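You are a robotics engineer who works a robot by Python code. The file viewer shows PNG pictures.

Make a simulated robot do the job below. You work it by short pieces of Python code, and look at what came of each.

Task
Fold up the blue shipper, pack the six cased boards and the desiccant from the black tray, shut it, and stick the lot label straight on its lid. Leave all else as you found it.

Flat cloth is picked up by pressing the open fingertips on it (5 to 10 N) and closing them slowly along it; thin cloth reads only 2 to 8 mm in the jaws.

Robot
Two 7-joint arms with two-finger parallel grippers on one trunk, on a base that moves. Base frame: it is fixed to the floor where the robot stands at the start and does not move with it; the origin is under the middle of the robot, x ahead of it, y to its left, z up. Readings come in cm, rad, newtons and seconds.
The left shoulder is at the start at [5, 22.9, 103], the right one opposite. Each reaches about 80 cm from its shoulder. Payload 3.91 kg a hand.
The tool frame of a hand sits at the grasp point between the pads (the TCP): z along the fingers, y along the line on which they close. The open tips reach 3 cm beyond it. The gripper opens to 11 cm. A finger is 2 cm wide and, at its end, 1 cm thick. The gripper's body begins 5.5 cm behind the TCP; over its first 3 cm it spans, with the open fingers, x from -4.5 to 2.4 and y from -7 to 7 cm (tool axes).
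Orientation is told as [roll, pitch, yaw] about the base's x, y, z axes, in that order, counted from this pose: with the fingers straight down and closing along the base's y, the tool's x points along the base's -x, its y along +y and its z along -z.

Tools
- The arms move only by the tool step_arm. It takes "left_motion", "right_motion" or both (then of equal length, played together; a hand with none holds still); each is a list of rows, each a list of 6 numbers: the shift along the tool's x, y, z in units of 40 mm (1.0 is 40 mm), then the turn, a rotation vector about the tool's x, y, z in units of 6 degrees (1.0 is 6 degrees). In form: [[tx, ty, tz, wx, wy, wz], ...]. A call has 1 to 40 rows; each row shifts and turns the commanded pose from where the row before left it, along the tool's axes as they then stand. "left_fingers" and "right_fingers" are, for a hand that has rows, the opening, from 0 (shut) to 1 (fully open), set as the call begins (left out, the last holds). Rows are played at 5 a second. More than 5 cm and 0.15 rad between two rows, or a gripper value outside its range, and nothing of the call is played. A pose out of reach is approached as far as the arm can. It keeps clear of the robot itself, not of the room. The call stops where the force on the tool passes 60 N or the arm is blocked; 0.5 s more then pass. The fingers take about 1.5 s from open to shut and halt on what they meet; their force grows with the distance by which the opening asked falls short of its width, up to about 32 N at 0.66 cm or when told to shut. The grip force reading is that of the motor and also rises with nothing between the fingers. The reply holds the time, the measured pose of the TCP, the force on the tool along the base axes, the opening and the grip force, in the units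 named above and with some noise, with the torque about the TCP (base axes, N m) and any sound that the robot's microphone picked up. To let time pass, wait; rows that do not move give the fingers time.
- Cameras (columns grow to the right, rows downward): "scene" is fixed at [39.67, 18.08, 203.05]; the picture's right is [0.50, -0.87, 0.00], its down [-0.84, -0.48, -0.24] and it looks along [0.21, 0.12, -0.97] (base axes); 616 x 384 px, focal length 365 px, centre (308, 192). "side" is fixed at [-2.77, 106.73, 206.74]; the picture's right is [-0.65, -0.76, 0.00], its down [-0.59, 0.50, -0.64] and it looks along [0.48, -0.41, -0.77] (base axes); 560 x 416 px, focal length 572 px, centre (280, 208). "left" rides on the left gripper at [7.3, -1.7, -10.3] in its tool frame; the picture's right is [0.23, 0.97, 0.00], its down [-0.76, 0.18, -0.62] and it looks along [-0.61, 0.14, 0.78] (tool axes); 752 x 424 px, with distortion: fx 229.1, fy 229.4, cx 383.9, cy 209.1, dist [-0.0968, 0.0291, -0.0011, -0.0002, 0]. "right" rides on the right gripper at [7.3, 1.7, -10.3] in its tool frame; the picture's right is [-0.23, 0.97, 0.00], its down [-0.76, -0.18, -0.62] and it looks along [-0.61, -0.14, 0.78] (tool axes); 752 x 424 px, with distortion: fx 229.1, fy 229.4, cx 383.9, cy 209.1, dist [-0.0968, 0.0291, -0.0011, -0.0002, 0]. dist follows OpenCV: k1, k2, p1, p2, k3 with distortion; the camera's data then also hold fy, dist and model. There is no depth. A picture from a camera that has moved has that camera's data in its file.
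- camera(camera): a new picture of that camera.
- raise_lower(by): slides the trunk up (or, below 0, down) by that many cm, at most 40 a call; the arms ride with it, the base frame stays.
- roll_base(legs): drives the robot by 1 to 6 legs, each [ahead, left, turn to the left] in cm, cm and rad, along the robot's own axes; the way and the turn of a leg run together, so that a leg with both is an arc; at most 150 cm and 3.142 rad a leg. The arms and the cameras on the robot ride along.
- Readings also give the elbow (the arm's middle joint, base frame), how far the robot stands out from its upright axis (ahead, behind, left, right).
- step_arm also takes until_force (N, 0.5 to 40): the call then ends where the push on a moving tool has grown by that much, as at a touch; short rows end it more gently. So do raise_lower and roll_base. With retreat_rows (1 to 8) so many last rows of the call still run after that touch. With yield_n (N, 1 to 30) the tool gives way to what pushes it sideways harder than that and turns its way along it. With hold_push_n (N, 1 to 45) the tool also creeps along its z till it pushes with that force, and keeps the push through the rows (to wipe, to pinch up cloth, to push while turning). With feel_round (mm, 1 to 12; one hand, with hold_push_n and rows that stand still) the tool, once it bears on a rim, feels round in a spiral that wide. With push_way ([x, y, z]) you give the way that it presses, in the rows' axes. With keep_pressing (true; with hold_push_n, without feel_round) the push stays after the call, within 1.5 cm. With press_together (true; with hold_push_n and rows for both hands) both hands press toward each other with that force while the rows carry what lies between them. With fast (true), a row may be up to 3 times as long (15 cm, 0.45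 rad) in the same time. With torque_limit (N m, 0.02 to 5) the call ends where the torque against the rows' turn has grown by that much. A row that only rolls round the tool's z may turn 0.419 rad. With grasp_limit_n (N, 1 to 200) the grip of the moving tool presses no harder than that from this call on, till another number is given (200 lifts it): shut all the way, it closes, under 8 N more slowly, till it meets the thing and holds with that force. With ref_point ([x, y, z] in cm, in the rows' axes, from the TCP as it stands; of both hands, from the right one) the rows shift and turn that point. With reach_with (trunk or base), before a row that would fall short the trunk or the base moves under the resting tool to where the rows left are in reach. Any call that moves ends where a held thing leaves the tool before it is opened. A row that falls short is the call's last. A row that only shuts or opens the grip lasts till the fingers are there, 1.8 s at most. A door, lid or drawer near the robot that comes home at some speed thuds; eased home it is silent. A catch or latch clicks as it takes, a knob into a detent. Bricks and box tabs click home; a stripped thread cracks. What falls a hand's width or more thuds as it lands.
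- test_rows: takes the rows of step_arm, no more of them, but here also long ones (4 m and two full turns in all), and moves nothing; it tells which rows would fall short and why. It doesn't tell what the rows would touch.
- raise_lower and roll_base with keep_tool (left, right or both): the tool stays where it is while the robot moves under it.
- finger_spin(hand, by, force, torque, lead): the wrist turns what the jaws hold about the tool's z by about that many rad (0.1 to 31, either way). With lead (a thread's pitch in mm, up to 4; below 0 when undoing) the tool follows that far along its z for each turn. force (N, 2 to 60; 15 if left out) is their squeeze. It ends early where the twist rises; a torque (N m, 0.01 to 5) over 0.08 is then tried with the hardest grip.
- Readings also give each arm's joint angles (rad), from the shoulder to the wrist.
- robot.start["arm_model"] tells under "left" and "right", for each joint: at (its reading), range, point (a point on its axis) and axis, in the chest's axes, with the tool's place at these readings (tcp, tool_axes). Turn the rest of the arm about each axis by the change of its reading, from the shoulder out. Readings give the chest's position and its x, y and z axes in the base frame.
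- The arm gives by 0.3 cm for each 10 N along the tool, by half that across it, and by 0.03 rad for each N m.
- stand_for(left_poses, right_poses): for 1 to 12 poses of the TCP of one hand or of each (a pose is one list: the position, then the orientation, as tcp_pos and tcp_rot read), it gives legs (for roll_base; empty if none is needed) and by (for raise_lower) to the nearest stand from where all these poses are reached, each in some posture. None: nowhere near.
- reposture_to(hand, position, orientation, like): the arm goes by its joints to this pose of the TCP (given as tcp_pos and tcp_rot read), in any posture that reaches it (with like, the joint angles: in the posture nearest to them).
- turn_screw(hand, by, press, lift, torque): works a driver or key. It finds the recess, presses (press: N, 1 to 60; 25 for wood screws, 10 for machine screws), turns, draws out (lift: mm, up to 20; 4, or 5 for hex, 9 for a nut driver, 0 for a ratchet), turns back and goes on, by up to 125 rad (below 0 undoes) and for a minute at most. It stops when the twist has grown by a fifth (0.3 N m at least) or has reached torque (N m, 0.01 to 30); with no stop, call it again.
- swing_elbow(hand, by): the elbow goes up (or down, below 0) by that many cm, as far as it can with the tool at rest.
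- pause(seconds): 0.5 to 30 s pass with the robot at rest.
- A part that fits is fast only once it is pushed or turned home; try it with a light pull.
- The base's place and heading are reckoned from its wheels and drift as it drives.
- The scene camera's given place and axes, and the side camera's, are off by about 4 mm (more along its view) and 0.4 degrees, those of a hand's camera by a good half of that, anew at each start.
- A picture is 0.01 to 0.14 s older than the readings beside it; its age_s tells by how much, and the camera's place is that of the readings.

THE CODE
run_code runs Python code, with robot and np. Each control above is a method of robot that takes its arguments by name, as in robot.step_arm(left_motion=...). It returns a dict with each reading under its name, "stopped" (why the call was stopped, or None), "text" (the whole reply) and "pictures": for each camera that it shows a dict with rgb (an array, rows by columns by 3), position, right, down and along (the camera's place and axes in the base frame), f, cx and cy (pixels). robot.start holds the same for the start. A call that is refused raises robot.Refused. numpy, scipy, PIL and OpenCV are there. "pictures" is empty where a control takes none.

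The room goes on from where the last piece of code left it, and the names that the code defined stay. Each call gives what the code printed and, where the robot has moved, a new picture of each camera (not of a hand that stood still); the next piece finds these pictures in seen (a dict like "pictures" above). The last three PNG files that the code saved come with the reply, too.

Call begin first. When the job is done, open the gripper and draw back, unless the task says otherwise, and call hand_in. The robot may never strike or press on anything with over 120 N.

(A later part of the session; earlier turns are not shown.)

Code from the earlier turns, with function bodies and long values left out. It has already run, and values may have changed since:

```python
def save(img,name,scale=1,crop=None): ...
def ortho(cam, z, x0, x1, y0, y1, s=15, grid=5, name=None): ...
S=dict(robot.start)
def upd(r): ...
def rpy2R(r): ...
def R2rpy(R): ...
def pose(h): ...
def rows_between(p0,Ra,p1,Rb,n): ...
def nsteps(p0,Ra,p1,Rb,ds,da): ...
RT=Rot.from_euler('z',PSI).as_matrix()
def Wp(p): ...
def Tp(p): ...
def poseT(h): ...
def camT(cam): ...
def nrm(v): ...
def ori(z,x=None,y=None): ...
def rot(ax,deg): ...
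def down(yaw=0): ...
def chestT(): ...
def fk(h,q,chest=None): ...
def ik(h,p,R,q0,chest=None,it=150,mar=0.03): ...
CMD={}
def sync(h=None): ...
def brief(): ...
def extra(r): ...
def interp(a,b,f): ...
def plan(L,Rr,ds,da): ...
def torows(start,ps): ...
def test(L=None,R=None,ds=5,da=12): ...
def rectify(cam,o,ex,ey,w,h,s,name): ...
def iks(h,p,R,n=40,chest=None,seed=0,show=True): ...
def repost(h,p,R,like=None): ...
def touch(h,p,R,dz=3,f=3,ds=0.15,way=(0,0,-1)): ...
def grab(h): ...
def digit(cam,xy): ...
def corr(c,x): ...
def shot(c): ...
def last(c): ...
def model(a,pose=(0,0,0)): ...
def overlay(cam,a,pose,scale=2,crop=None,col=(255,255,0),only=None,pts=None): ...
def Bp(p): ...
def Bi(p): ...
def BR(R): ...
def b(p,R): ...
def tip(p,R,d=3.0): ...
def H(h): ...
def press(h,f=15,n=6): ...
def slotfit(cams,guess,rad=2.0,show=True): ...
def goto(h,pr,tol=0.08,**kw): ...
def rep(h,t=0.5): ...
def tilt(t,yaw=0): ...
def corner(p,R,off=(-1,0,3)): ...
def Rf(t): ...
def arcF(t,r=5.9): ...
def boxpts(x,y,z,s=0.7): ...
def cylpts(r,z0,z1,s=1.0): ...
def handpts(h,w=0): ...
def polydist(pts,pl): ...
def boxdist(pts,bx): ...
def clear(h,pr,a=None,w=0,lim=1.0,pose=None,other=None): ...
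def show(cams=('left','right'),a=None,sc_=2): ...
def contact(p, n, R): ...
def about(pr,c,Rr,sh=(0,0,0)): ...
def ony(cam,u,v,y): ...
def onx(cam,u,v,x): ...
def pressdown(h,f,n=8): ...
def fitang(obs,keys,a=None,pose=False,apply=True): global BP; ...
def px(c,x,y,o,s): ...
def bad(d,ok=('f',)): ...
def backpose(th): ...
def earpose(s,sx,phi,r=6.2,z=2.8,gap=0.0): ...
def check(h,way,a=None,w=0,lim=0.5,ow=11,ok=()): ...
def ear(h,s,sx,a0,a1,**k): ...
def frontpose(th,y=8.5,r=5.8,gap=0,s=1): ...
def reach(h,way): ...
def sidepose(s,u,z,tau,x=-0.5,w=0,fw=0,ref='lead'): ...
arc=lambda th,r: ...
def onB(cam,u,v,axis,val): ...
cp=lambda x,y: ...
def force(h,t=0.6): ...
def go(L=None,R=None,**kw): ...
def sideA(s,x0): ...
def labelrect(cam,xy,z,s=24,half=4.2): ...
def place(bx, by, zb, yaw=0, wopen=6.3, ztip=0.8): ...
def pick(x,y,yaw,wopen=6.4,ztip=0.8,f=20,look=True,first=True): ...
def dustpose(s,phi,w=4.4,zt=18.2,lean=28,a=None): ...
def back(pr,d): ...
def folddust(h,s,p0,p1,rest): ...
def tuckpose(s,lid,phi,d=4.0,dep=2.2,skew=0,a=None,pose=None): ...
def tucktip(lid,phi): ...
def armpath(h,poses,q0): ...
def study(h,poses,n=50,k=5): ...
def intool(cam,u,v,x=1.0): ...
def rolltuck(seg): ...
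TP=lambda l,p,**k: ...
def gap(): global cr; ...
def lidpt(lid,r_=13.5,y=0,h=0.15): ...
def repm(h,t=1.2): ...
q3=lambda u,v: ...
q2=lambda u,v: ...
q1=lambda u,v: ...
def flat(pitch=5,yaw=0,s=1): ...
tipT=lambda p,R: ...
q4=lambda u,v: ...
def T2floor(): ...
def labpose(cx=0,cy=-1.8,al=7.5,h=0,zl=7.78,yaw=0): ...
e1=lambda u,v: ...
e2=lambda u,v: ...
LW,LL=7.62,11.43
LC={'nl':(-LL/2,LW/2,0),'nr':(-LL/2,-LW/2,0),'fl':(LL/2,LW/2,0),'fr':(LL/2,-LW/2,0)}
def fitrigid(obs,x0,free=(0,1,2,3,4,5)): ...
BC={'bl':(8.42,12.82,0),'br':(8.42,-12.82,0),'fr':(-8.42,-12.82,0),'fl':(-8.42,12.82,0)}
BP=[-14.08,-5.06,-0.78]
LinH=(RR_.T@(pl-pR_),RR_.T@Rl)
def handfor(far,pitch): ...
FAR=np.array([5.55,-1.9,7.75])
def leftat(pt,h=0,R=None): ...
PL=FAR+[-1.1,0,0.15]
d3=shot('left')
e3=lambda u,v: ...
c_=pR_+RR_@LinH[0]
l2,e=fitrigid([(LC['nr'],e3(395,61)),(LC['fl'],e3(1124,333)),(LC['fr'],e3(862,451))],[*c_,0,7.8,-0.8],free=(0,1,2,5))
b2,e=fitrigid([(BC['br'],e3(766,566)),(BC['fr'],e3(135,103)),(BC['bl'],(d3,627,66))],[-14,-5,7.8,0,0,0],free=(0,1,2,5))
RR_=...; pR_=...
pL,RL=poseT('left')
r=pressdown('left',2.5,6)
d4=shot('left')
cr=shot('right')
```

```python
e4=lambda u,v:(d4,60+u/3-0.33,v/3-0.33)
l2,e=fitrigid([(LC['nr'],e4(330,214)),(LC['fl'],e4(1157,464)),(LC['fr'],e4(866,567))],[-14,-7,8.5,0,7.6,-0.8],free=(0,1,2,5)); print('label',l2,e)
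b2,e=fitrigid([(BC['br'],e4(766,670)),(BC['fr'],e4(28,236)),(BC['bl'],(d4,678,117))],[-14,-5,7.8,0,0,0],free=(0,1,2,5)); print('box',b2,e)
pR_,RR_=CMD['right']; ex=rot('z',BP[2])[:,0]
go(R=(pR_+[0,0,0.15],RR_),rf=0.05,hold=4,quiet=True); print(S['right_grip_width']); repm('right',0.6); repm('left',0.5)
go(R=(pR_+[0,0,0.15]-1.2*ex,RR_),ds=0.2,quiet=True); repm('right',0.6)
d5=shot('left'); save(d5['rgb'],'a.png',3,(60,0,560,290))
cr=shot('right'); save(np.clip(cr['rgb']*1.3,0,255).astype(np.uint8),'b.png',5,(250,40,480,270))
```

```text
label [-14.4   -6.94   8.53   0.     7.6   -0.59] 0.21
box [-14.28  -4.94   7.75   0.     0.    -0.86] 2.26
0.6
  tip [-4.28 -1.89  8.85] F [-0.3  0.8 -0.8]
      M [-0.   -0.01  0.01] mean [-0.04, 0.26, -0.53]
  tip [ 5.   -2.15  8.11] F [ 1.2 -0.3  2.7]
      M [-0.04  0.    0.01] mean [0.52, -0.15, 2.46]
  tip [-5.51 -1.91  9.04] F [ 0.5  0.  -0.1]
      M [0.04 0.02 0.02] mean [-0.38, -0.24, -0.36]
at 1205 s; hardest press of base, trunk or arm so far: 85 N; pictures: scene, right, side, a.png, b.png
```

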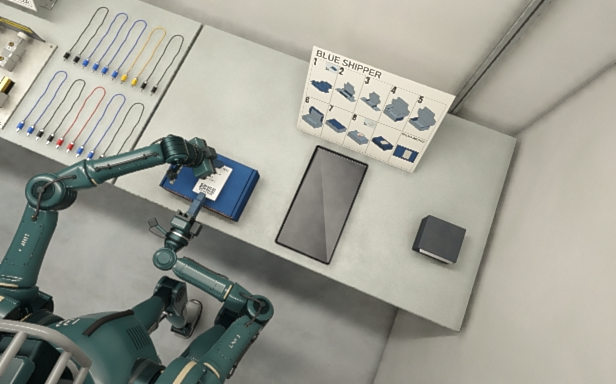

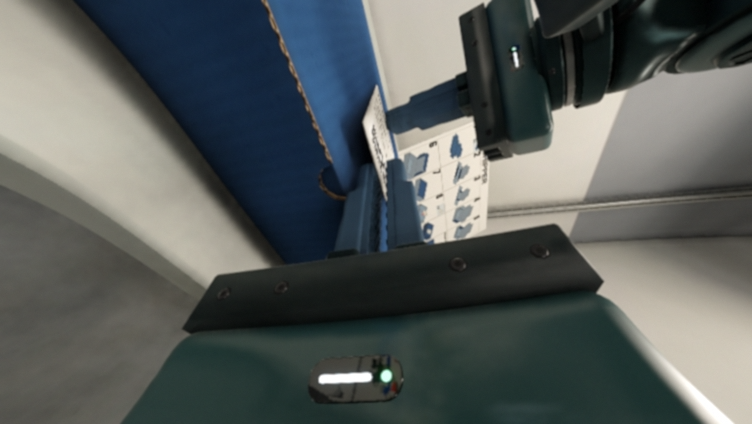

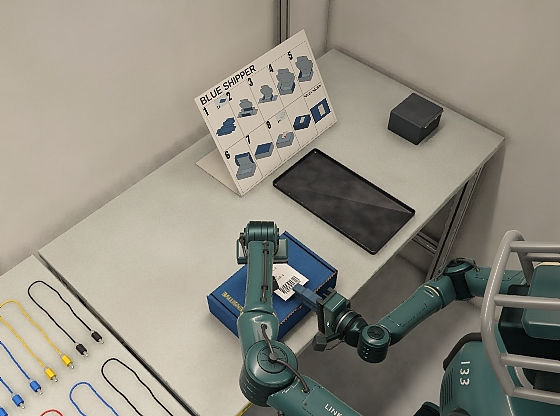

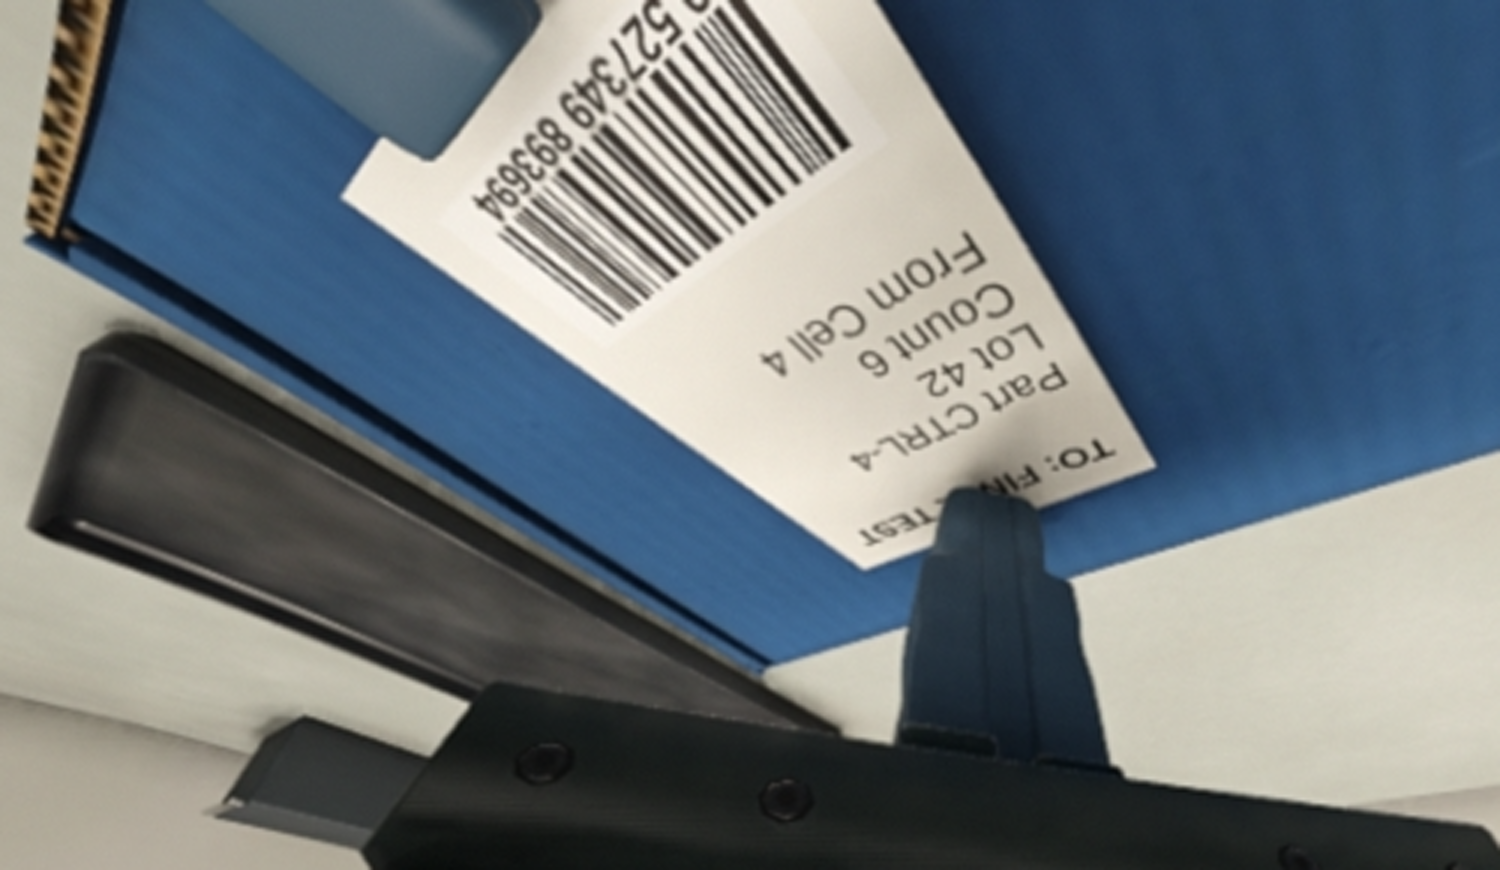

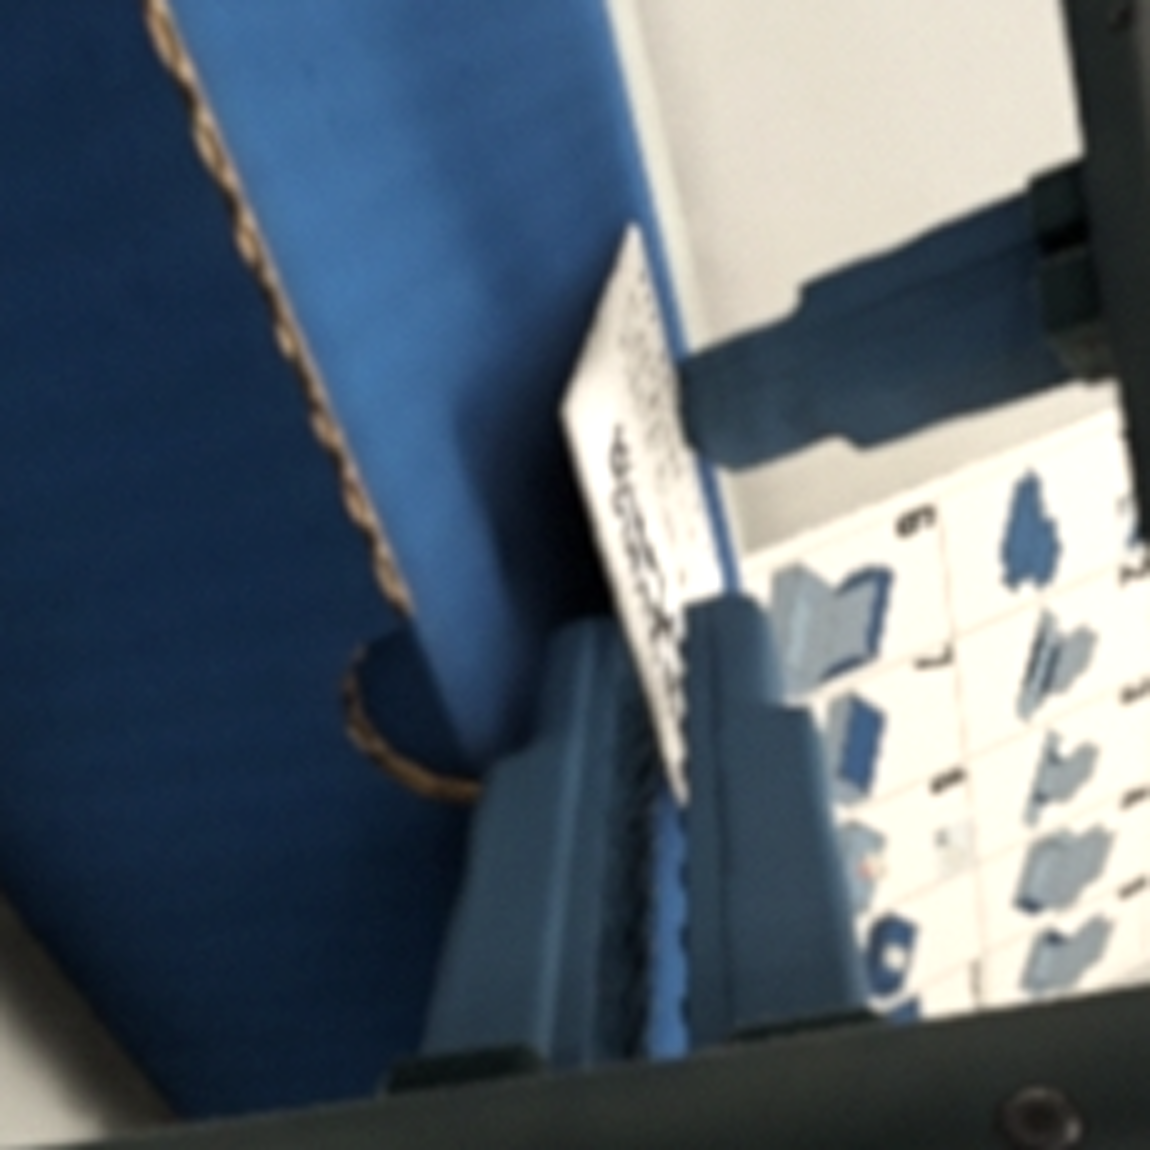

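```python
e5=lambda u,v:(d5,60+u/3-0.33,v/3-0.33)
l2,e=fitrigid([(LC['nr'],e5(340,197)),(LC['fl'],e5(1157,466)),(LC['fr'],e5(864,571))],[-14,-7,8.5,0,6,-0.8],free=(0,1,2,4,5)); print('label',l2,e)
b2,e=fitrigid([(BC['br'],e5(764,674)),(BC['fr'],e5(23,240)),(BC['bl'],(d5,678,118))],[-14,-5,7.8,0,0,0],free=(0,1,2,5)); print('box',b2,e)
im=ortho(d5,7.75,-24,-4,-19,9,s=45,grid=0,name='a.png')
```

```text
label [-14.45  -7.05   8.19   0.     5.08  -0.51] 0.46
box [-14.3   -5.08   7.65   0.     0.    -0.94] 2.16
at 1205 s; hardest press of base, trunk or arm so far: 85 N; pictures: a.png
```

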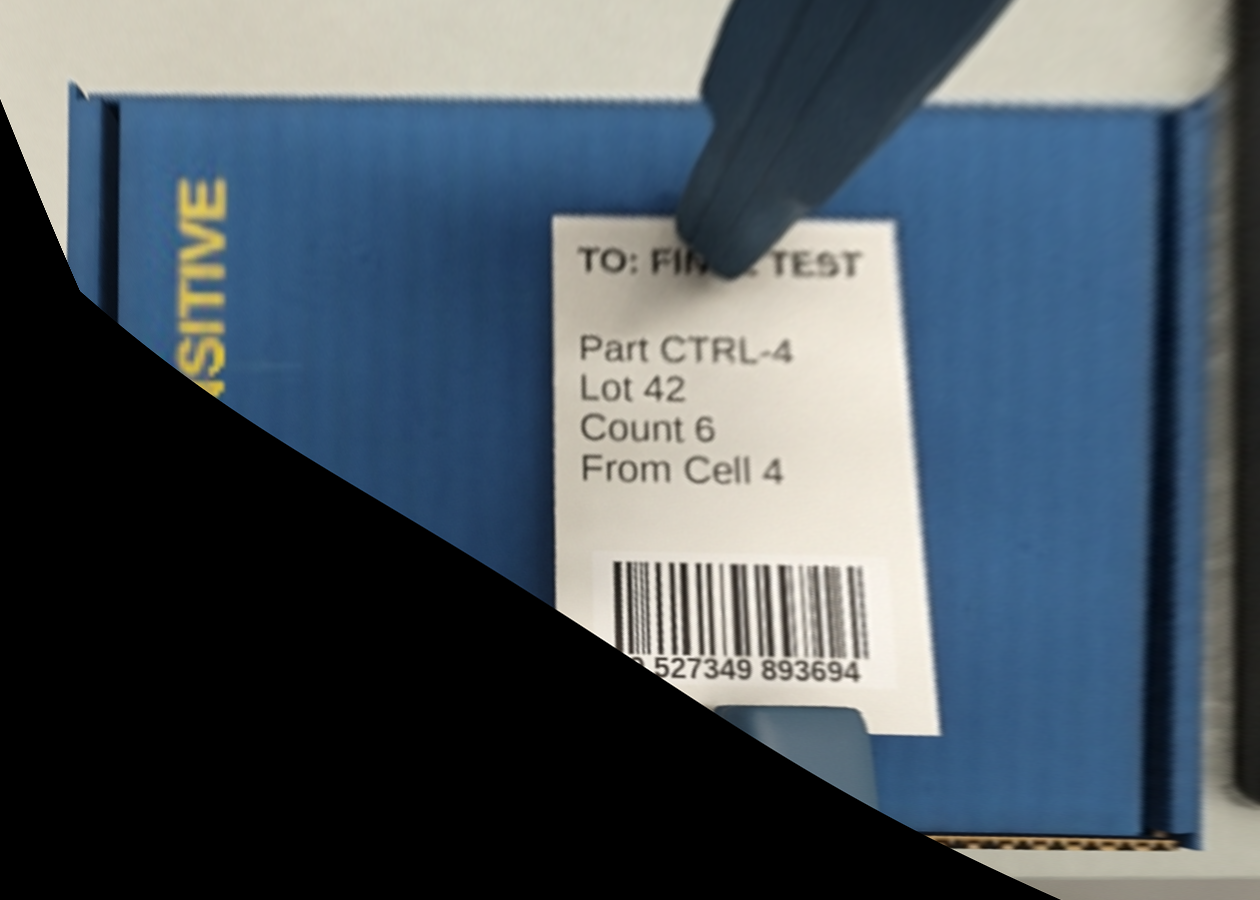

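```python
go(R=(pR_+[0,0,0.15]-2.6*ex,RR_),ds=0.2,quiet=True); r=go(R=(pR_+[0,0,0.8]-5.5*ex,RR_),ds=0.6,quiet=True); repm('right',0.6); repm('left',1.0); print(S.get('heard'))
d5=shot('left'); im=ortho(d5,7.75,-24,-4,-19,9,s=45,grid=0,name='a.png')
cr=shot('right'); save(np.clip(cr['rgb']*1.3,0,255).astype(np.uint8),'b.png',5,(250,40,480,270))
```

```text
tip [-9.78 -1.85  9.63] F [ 0.4 -1.   0.8]
      M [-0.01 -0.01  0.02] mean [-0.2, 0.08, -0.06]
  tip [ 4.97 -2.2   7.97] F [ 0.6 -0.9  1.9]
      M [-0.03 -0.05 -0.02] mean [1.11, -0.28, 2.58]
click, click
at 1210 s; hardest press of base, trunk or arm so far: 85 N; pictures: scene, right, side, a.png, b.png
```

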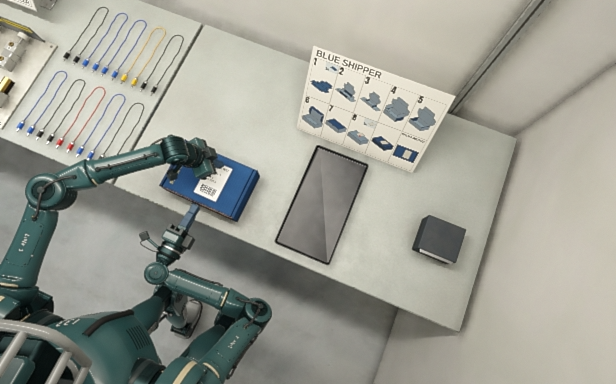

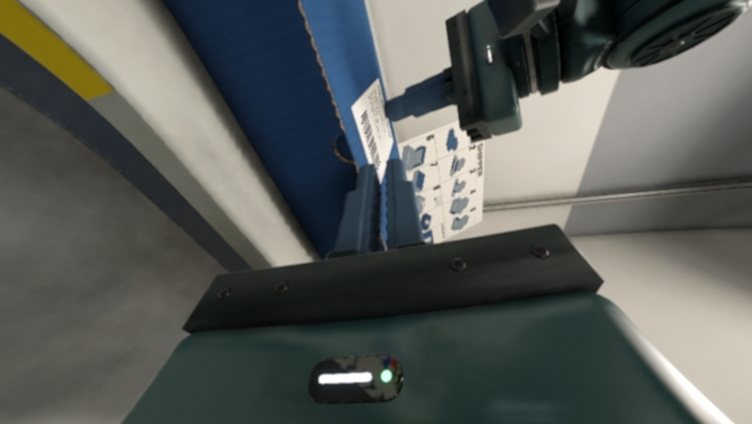

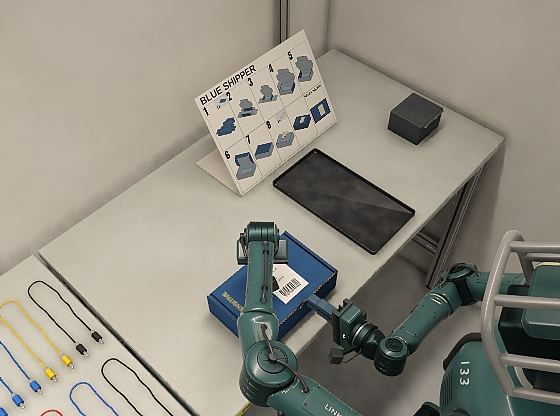

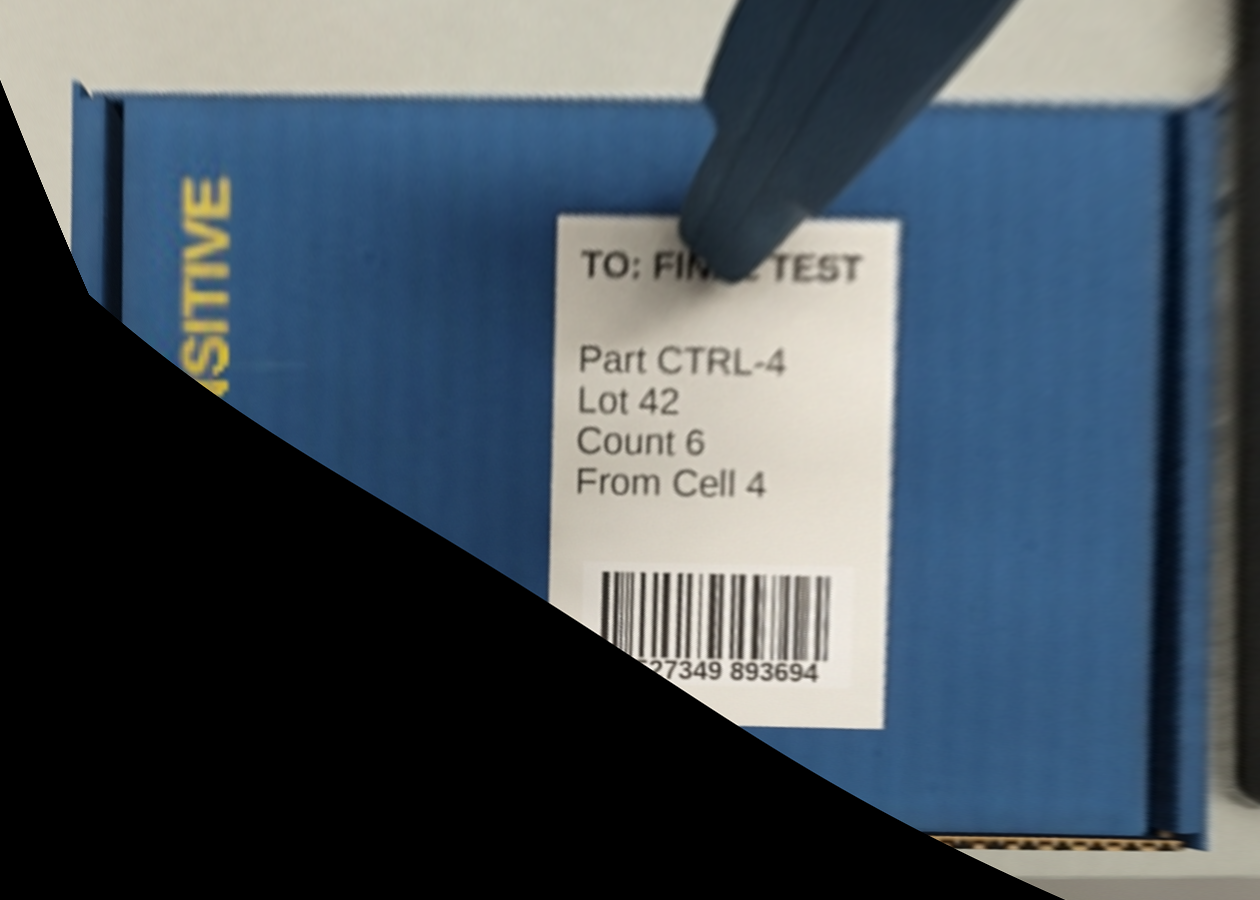

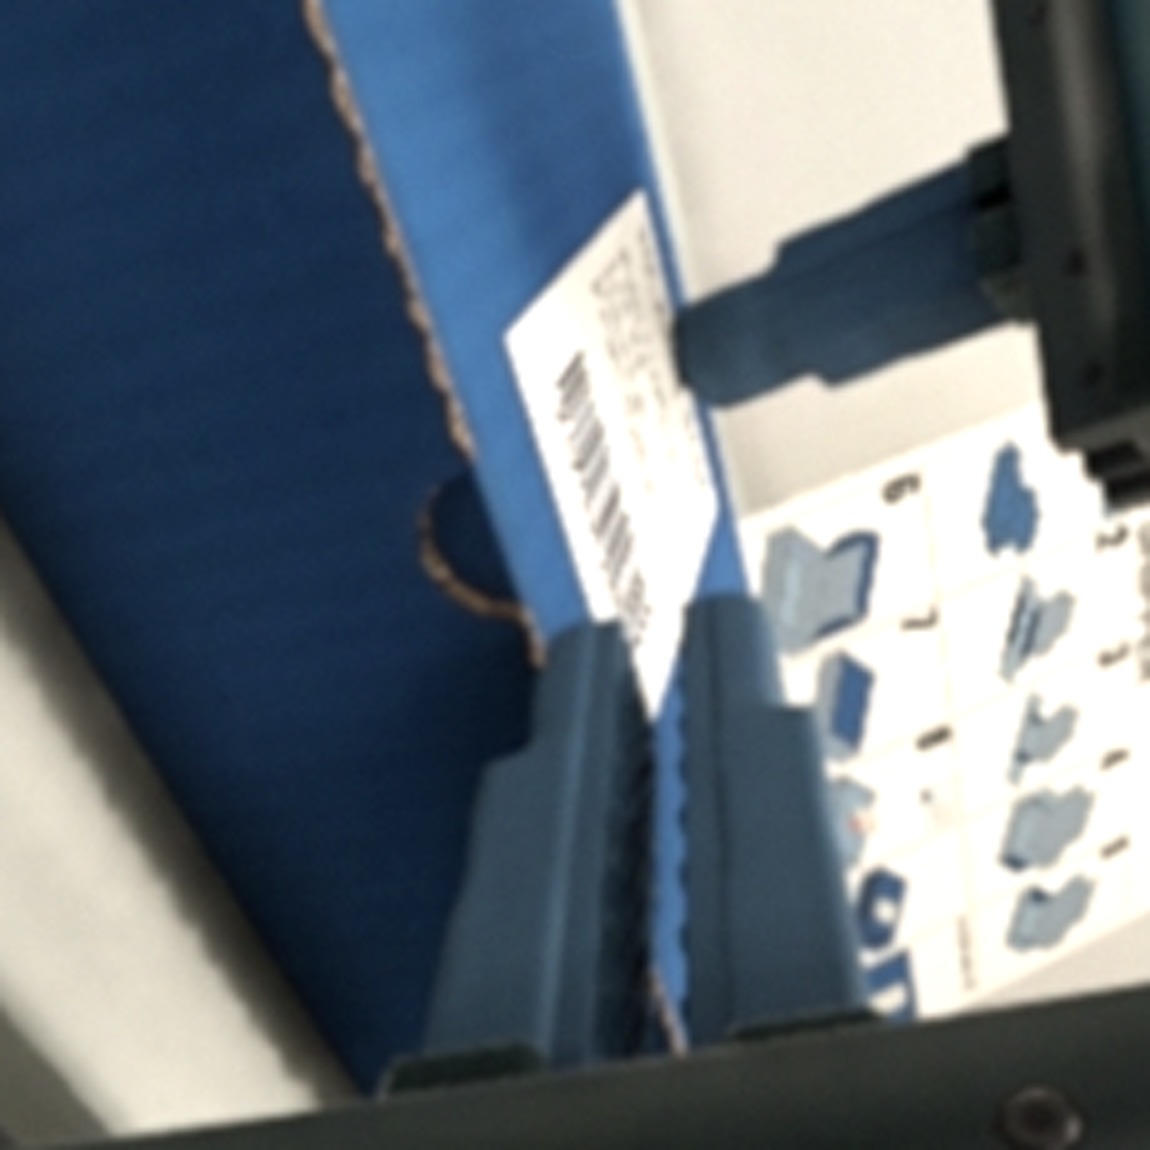

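```python
S.pop('heard',None)
pr2,Rr2=CMD['right']
w=[(pr2+[0,-3,5],Rr2),(pr2+[3,-14,9],flat(0,10,1))]
if reach('right',w): go(R=w,rf=0.3,quiet=True)
BP=[-14.25,-5.05,-0.9]
sync('left'); pL,RL=poseT('left'); go(L=(pL+[0,0,1.5],RL),ds=0.5,quiet=True); sync('left')
RP=tilt(8,-45)
def presslab(x,y,f=8):
    goto('left',tip((x,y,8.9),RP),ds=1.5)
    r=go(L=tip((x,y,6.9),RP),ds=0.2,until_force=4,quiet=True)
    r=go(L=CMD['left'],hold=9,hold_push_n=f,push_way=[float(v) for v in CMD['left'][1].T@[0,0,-1]],quiet=True)
    p,R_=poseT('left'); print((x,y),'tip',np.round(Bi(p+3*R_[:,2]),2),'F',np.round(np.array(S['left_ft_force'])@RT,1),np.round(S['left_mean force'],1),S.pop('heard',None))
    sync('left'); go(L=(CMD['left'][0]+[0,0,1.6],CMD['left'][1]),ds=0.6,quiet=True)
print(reach('left',[tip((4.3,-4.5,7.5),RP),tip((-4.3,-4.5,7.5),RP)]))
presslab(0,-2)
d5=shot('left'); save(d5['rgb'],'a.png',2)
cr=shot('right'); save(cr['rgb'],'b.png',2)
```

```text
True
  !! stopped in row 9 (left hand): the force on the tool changed by as much as was asked; the commanded pose now lies on the row's line, as far along as the tool got
(0, -2) tip [-0.03 -2.19  7.41] F [-1.2 -0.2  7.3] [-0.6  0.2  7.5] None
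at 1221 s; hardest press of base, trunk or arm so far: 85 N; pictures: scene, right, left, side, a.png, b.png
```

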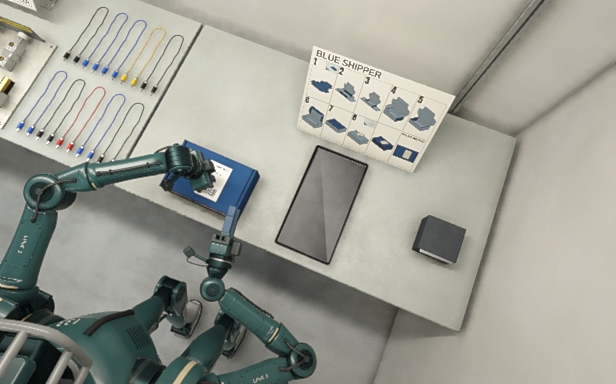

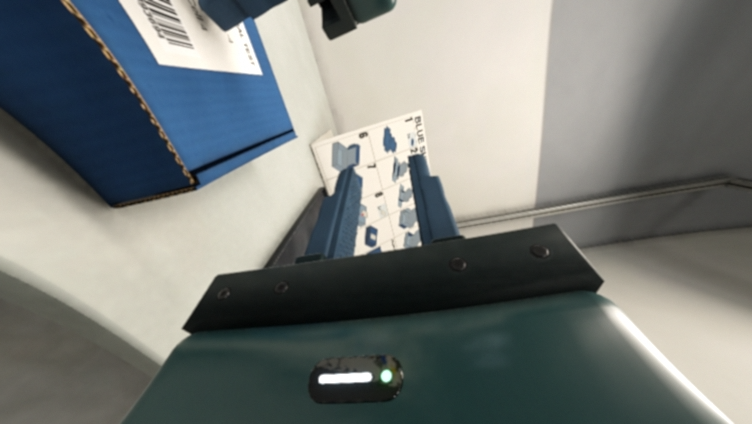

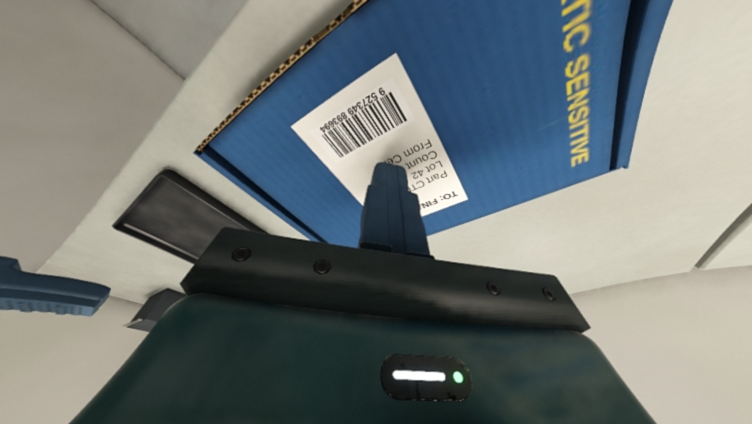

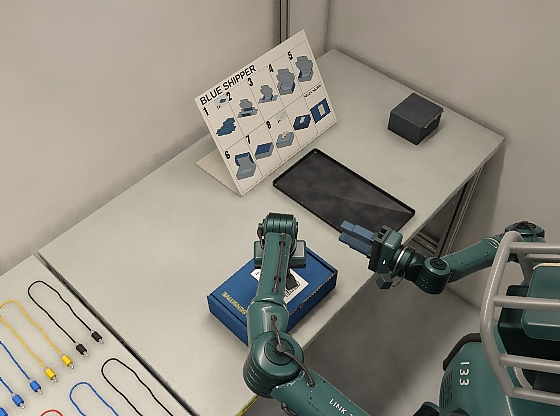

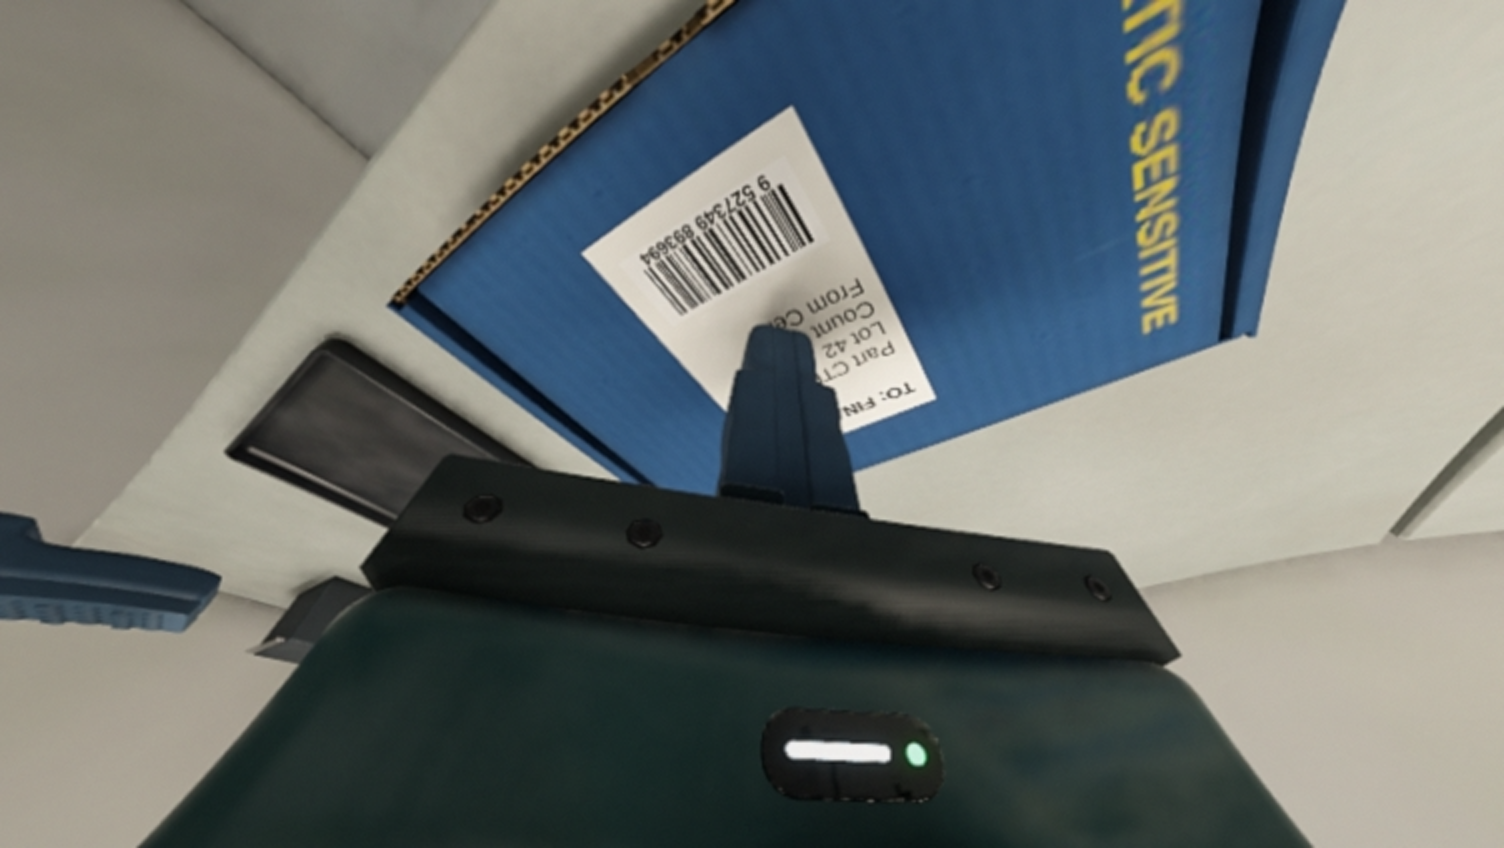

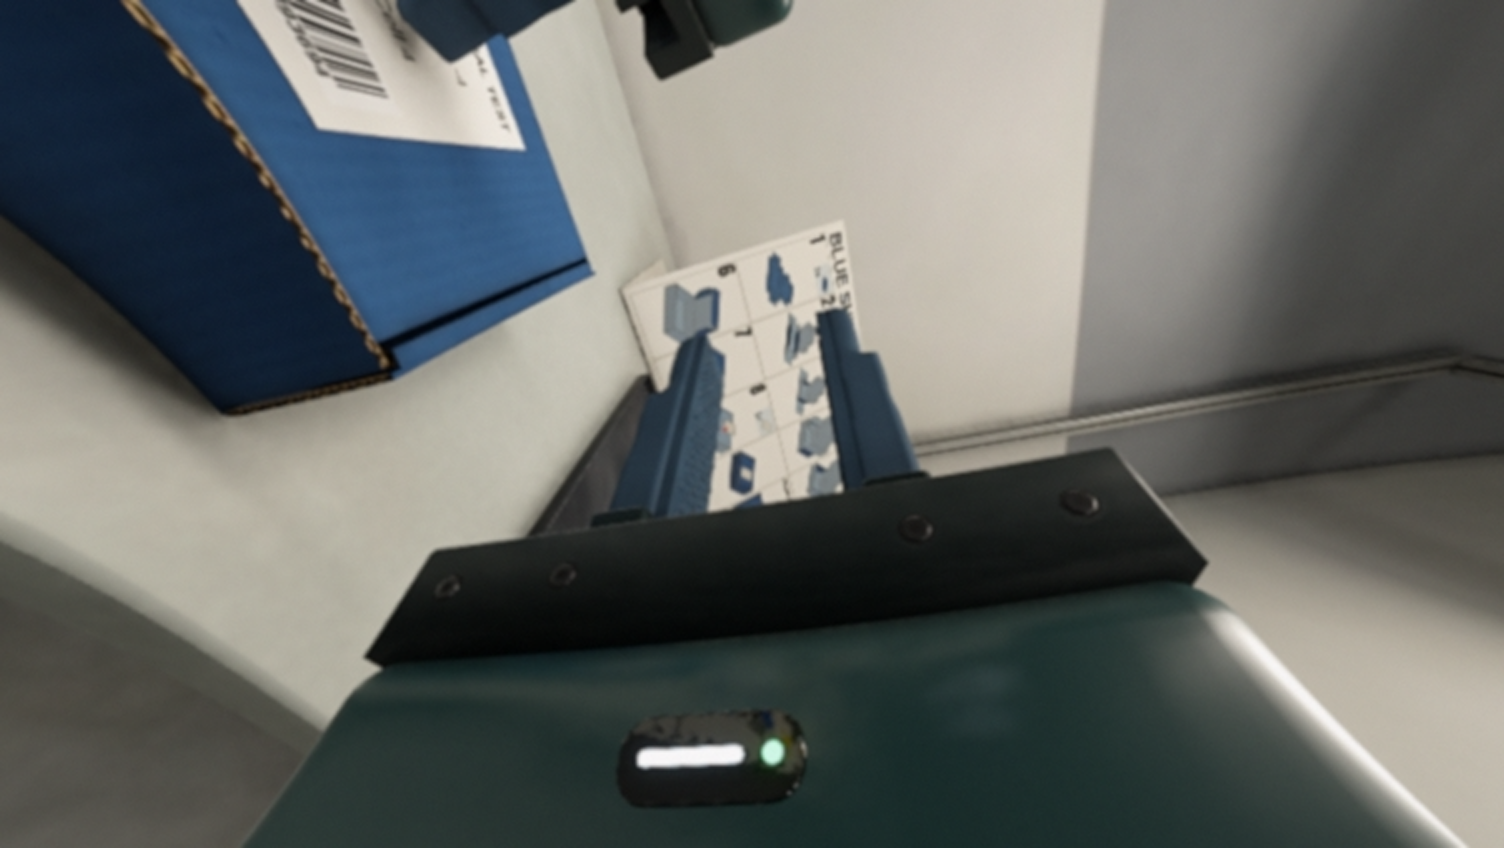

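```python
for x,y in ((4.3,0.4),(4.3,-2),(4.3,-4.4),(0,-4.4),(-4.1,-4.4),(-4.1,-2),(-4.1,0.4),(0,0.4)):
    presslab(x,y,9)
goto('left',tip((0,-2,9.5),RP)); d6=shot('left'); im6=ortho(d6,7.45,-24,-4,-19,9,s=45,grid=0,name='a.png')
```

```text
!! stopped in row 10 (left hand): the force on the tool changed by as much as was asked; the commanded pose now lies on the row's line, as far along as the tool got
(4.3, 0.4) tip [4.45 0.52 7.58] F [-0.3  0.2  8.9] [-0.5  0.2  7.9] None
  !! stopped in row 9 (left hand): the force on the tool changed by as much as was asked; the commanded pose now lies on the row's line, as far along as the tool got
(4.3, -2) tip [ 4.27 -1.98  7.6 ] F [-0.4  0.6  9.8] [-0.1  0.5  8.1] None
  !! stopped in row 9 (left hand): the force on the tool changed by as much as was asked; the commanded pose now lies on the row's line, as far along as the tool got
(4.3, -4.4) tip [ 4.17 -4.53  7.62] F [-0.  -0.1  9.1] [-0.3  0.1  8.2] None
  !! stopped in row 10 (left hand): the force on the tool changed by as much as was asked; the commanded pose now lies on the row's line, as far along as the tool got
(0, -4.4) tip [-0.05 -4.39  7.48] F [0.5 1.1 8.2] [-0.6  0.8  7.9] None
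  !! stopped in row 10 (left hand): the force on the tool changed by as much as was asked; the commanded pose now lies on the row's line, as far along as the tool got
(-4.1, -4.4) tip [-4.21 -4.26  7.43] F [ 1.1 -0.4  8.8] [ 0.8 -0.4  8.1] None
  !! stopped in row 10 (left hand): the force on the tool changed by as much as was asked; the commanded pose now lies on the row's line, as far along as the tool got
(-4.1, -2) tip [-4.06 -2.09  7.4 ] F [-0.9  0.6  9.4] [-0.6  0.6  8.2] None
  !! stopped in row 10 (left hand): the force on the tool changed by as much as was asked; the commanded pose now lies on the row's line, as far along as the tool got
(-4.1, 0.4) tip [-4.09  0.6   7.3 ] F [-1.   0.3  8.6] [0.1 0.9 7.8] None
  !! stopped in row 11 (left hand): the force on the tool changed by as much as was asked; the commanded pose now lies on the row's line, as far along as the tool got
(0, 0.4) tip [-0.21  0.47  7.42] F [0.2 0.3 8.4] [-0.4  0.7  8.3] None
at 1293 s; hardest press of base, trunk or arm so far: 85 N; pictures: scene, left, side, a.png
```

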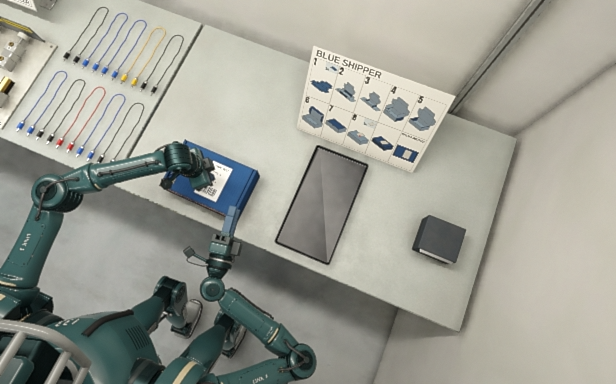

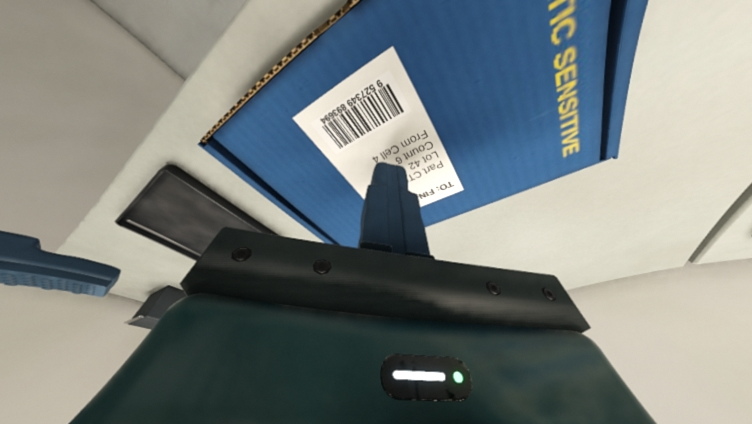

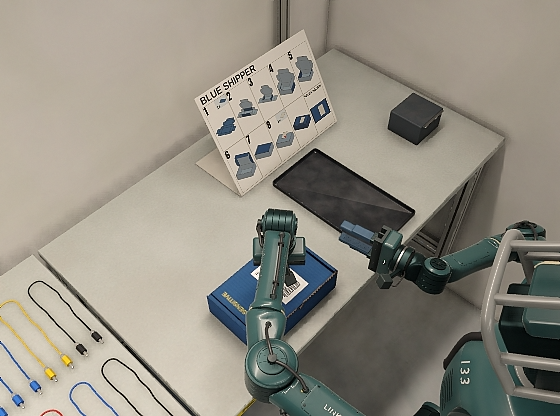

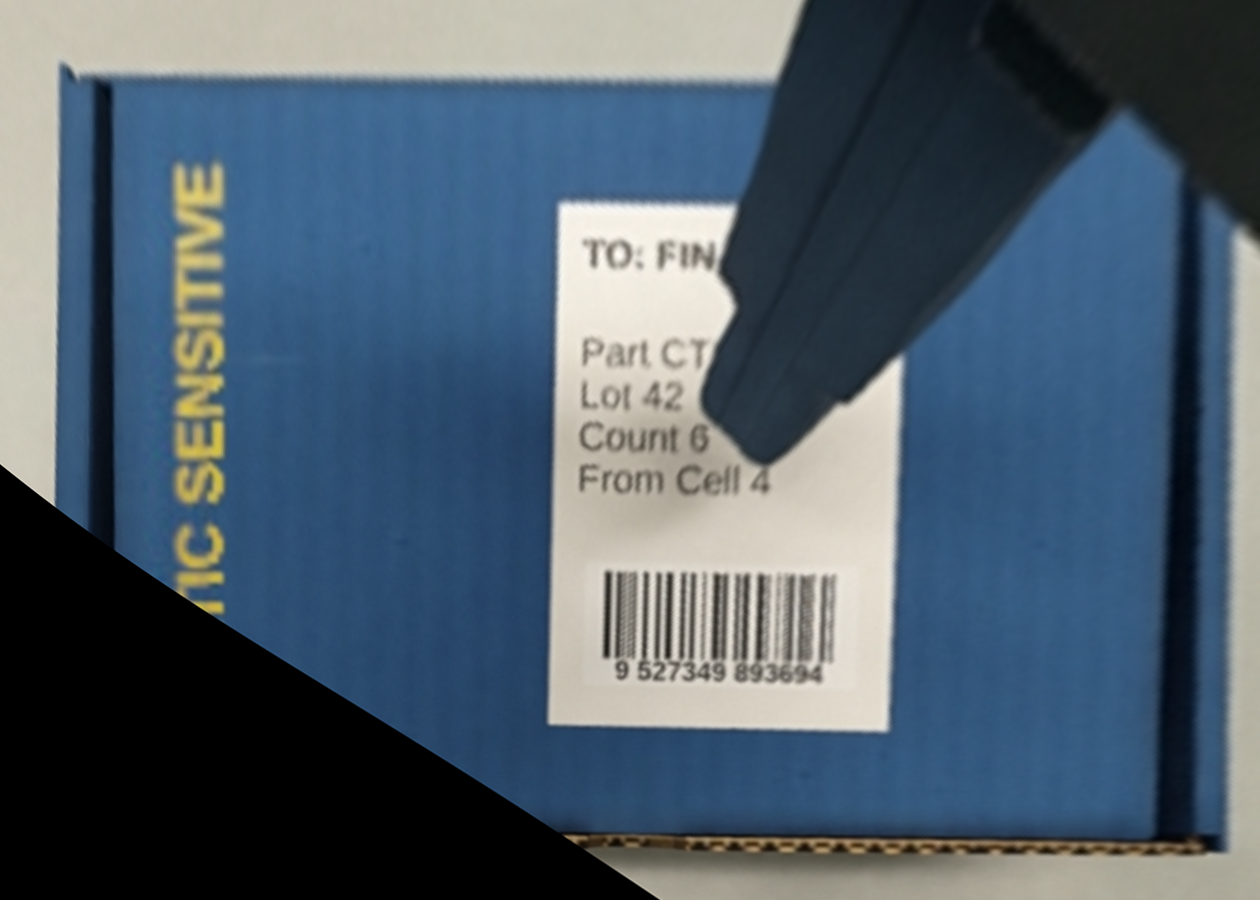

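```python
goto('left',tip((0,-2,8.2),RP),ds=0.6)
r=go(L=tip((0,-2,7.0),RP),ds=0.15,until_force=1.5,quiet=True)
pw=[float(v) for v in CMD['left'][1].T@[0,0,-1]]
r=go(L=CMD['left'],hold=4,hold_push_n=2,push_way=pw,quiet=True); p0_=poseT('left')[0]
r=go(L=(CMD['left'][0]+0.8*ex,CMD['left'][1]),ds=0.1,hold_push_n=2,push_way=pw,quiet=True); print(np.round(poseT('left')[0]-p0_,2),np.round(np.array(S['left_ft_force'])@RT,1)); repm('left',0.6)
sync('left'); go(L=(CMD['left'][0]+[0,0,1.6],CMD['left'][1]),ds=0.6,quiet=True)
goto('left',tip((0,-2,9.5),RP)); d7=shot('left'); im7=ortho(d7,7.45,-24,-4,-19,9,s=45,grid=0,name='a.png')
```

```text
!! stopped in row 6 (left hand): the force on the tool changed by as much as was asked; the commanded pose now lies on the row's line, as far along as the tool got
[ 0.69 -0.03  0.09] [-1.7  0.4  2.4]
  tip [ 0.77 -2.15  7.52] F [-1.1  1.4  1.1]
      M [ 0.04 -0.   -0.03] mean [-0.51, 0.22, 2.8]
at 1305 s; hardest press of base, trunk or arm so far: 85 N; pictures: scene, side, a.png
```

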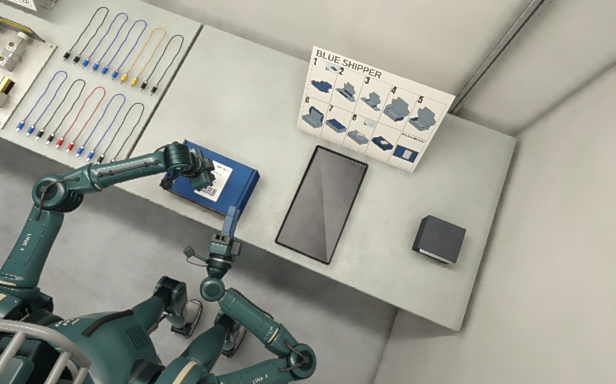

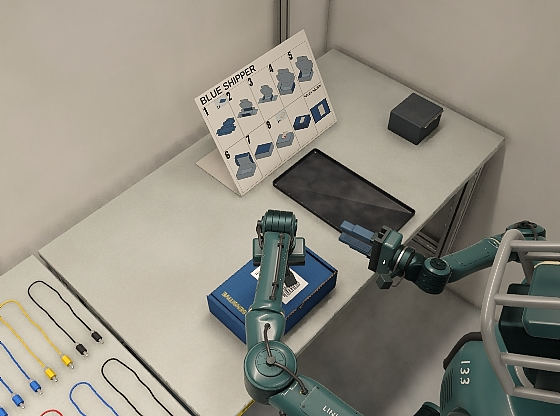

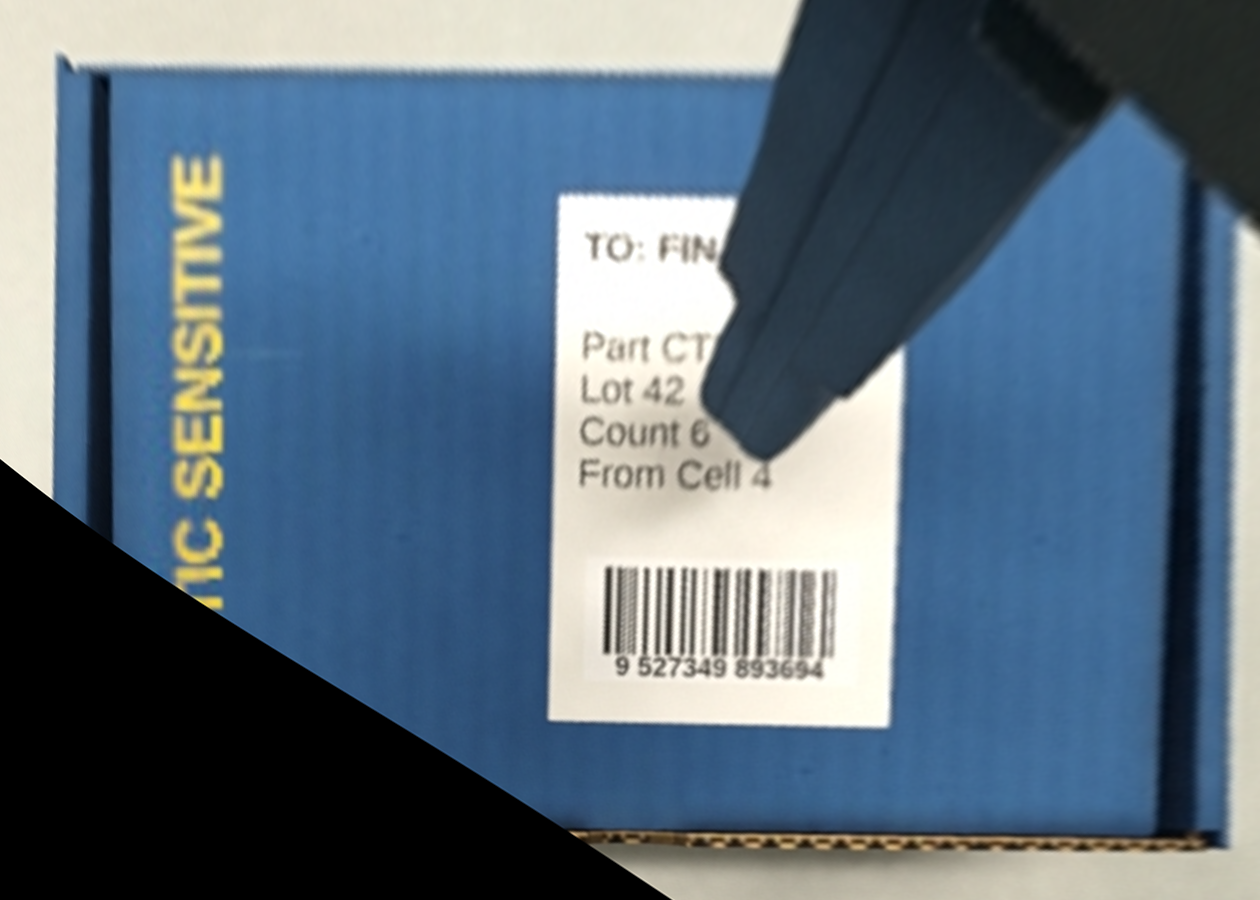

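```python
w=[tip((0,-2,15),RP),tip((-3,1,20),tilt(0,0))]
if reach('left',w):
    goto('left',w,lf=1.0); d8=shot('left'); im8=ortho(d8,7.5,-25,-3,-20,10,s=42,grid=0,name='a.png')
wl=[(np.array([-26,16,27.]),tilt(10,-10))]
if reach('left',wl): go(L=wl,lf=1.0,quiet=True)
wr=[(np.array([-22,-32,24.]),flat(0,10,1))]
if reach('right',wr): go(R=wr,rf=1.0,quiet=True)
else: go(R=CMD['right'],rf=1.0,hold=6,quiet=True)
extra(upd(robot.pause(seconds=15))); brief()
a0=robot.start['pictures']['scene']['rgb']; a1=robot.camera(camera='scene')['pictures']['scene']['rgb']
save(np.vstack([a0,a1]),'b.png',2)
c_side=shot('side'); save(c_side['rgb'],'c.png',7,(195,220,350,370))
print(S['hardest press of base, trunk or arm so far'],S['stops so far'])
```

```text
t=1327.8 stop=None
 l p=[-26.06, 15.87, 26.99] z=[0.17, -0.03, -0.98] x=[-0.97, 0.17, -0.18] F=[-0.4, -0.7, -0.3] w=10.97 g=0.0 elb=[-48.0, 38.0, 36.0] q=[1.88, 0.92, -1.45, 1.82, 1.73, -1.75, 0.74]
 r p=[-21.85, -32.2, 23.79] z=[0.98, 0.17, -0.0] x=[-0.17, 0.98, -0.0] F=[-0.1, -0.4, -0.5] w=11.01 g=0.0 elb=[-57.0, -60.0, 29.0] q=[1.62, 1.3, -1.86, 2.36, 2.83, 0.91, 0.23]
85 N 1
at 1328 s; hardest press of base, trunk or arm so far: 85 N; pictures: scene, right, left, side, a.png, b.png, c.png
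```

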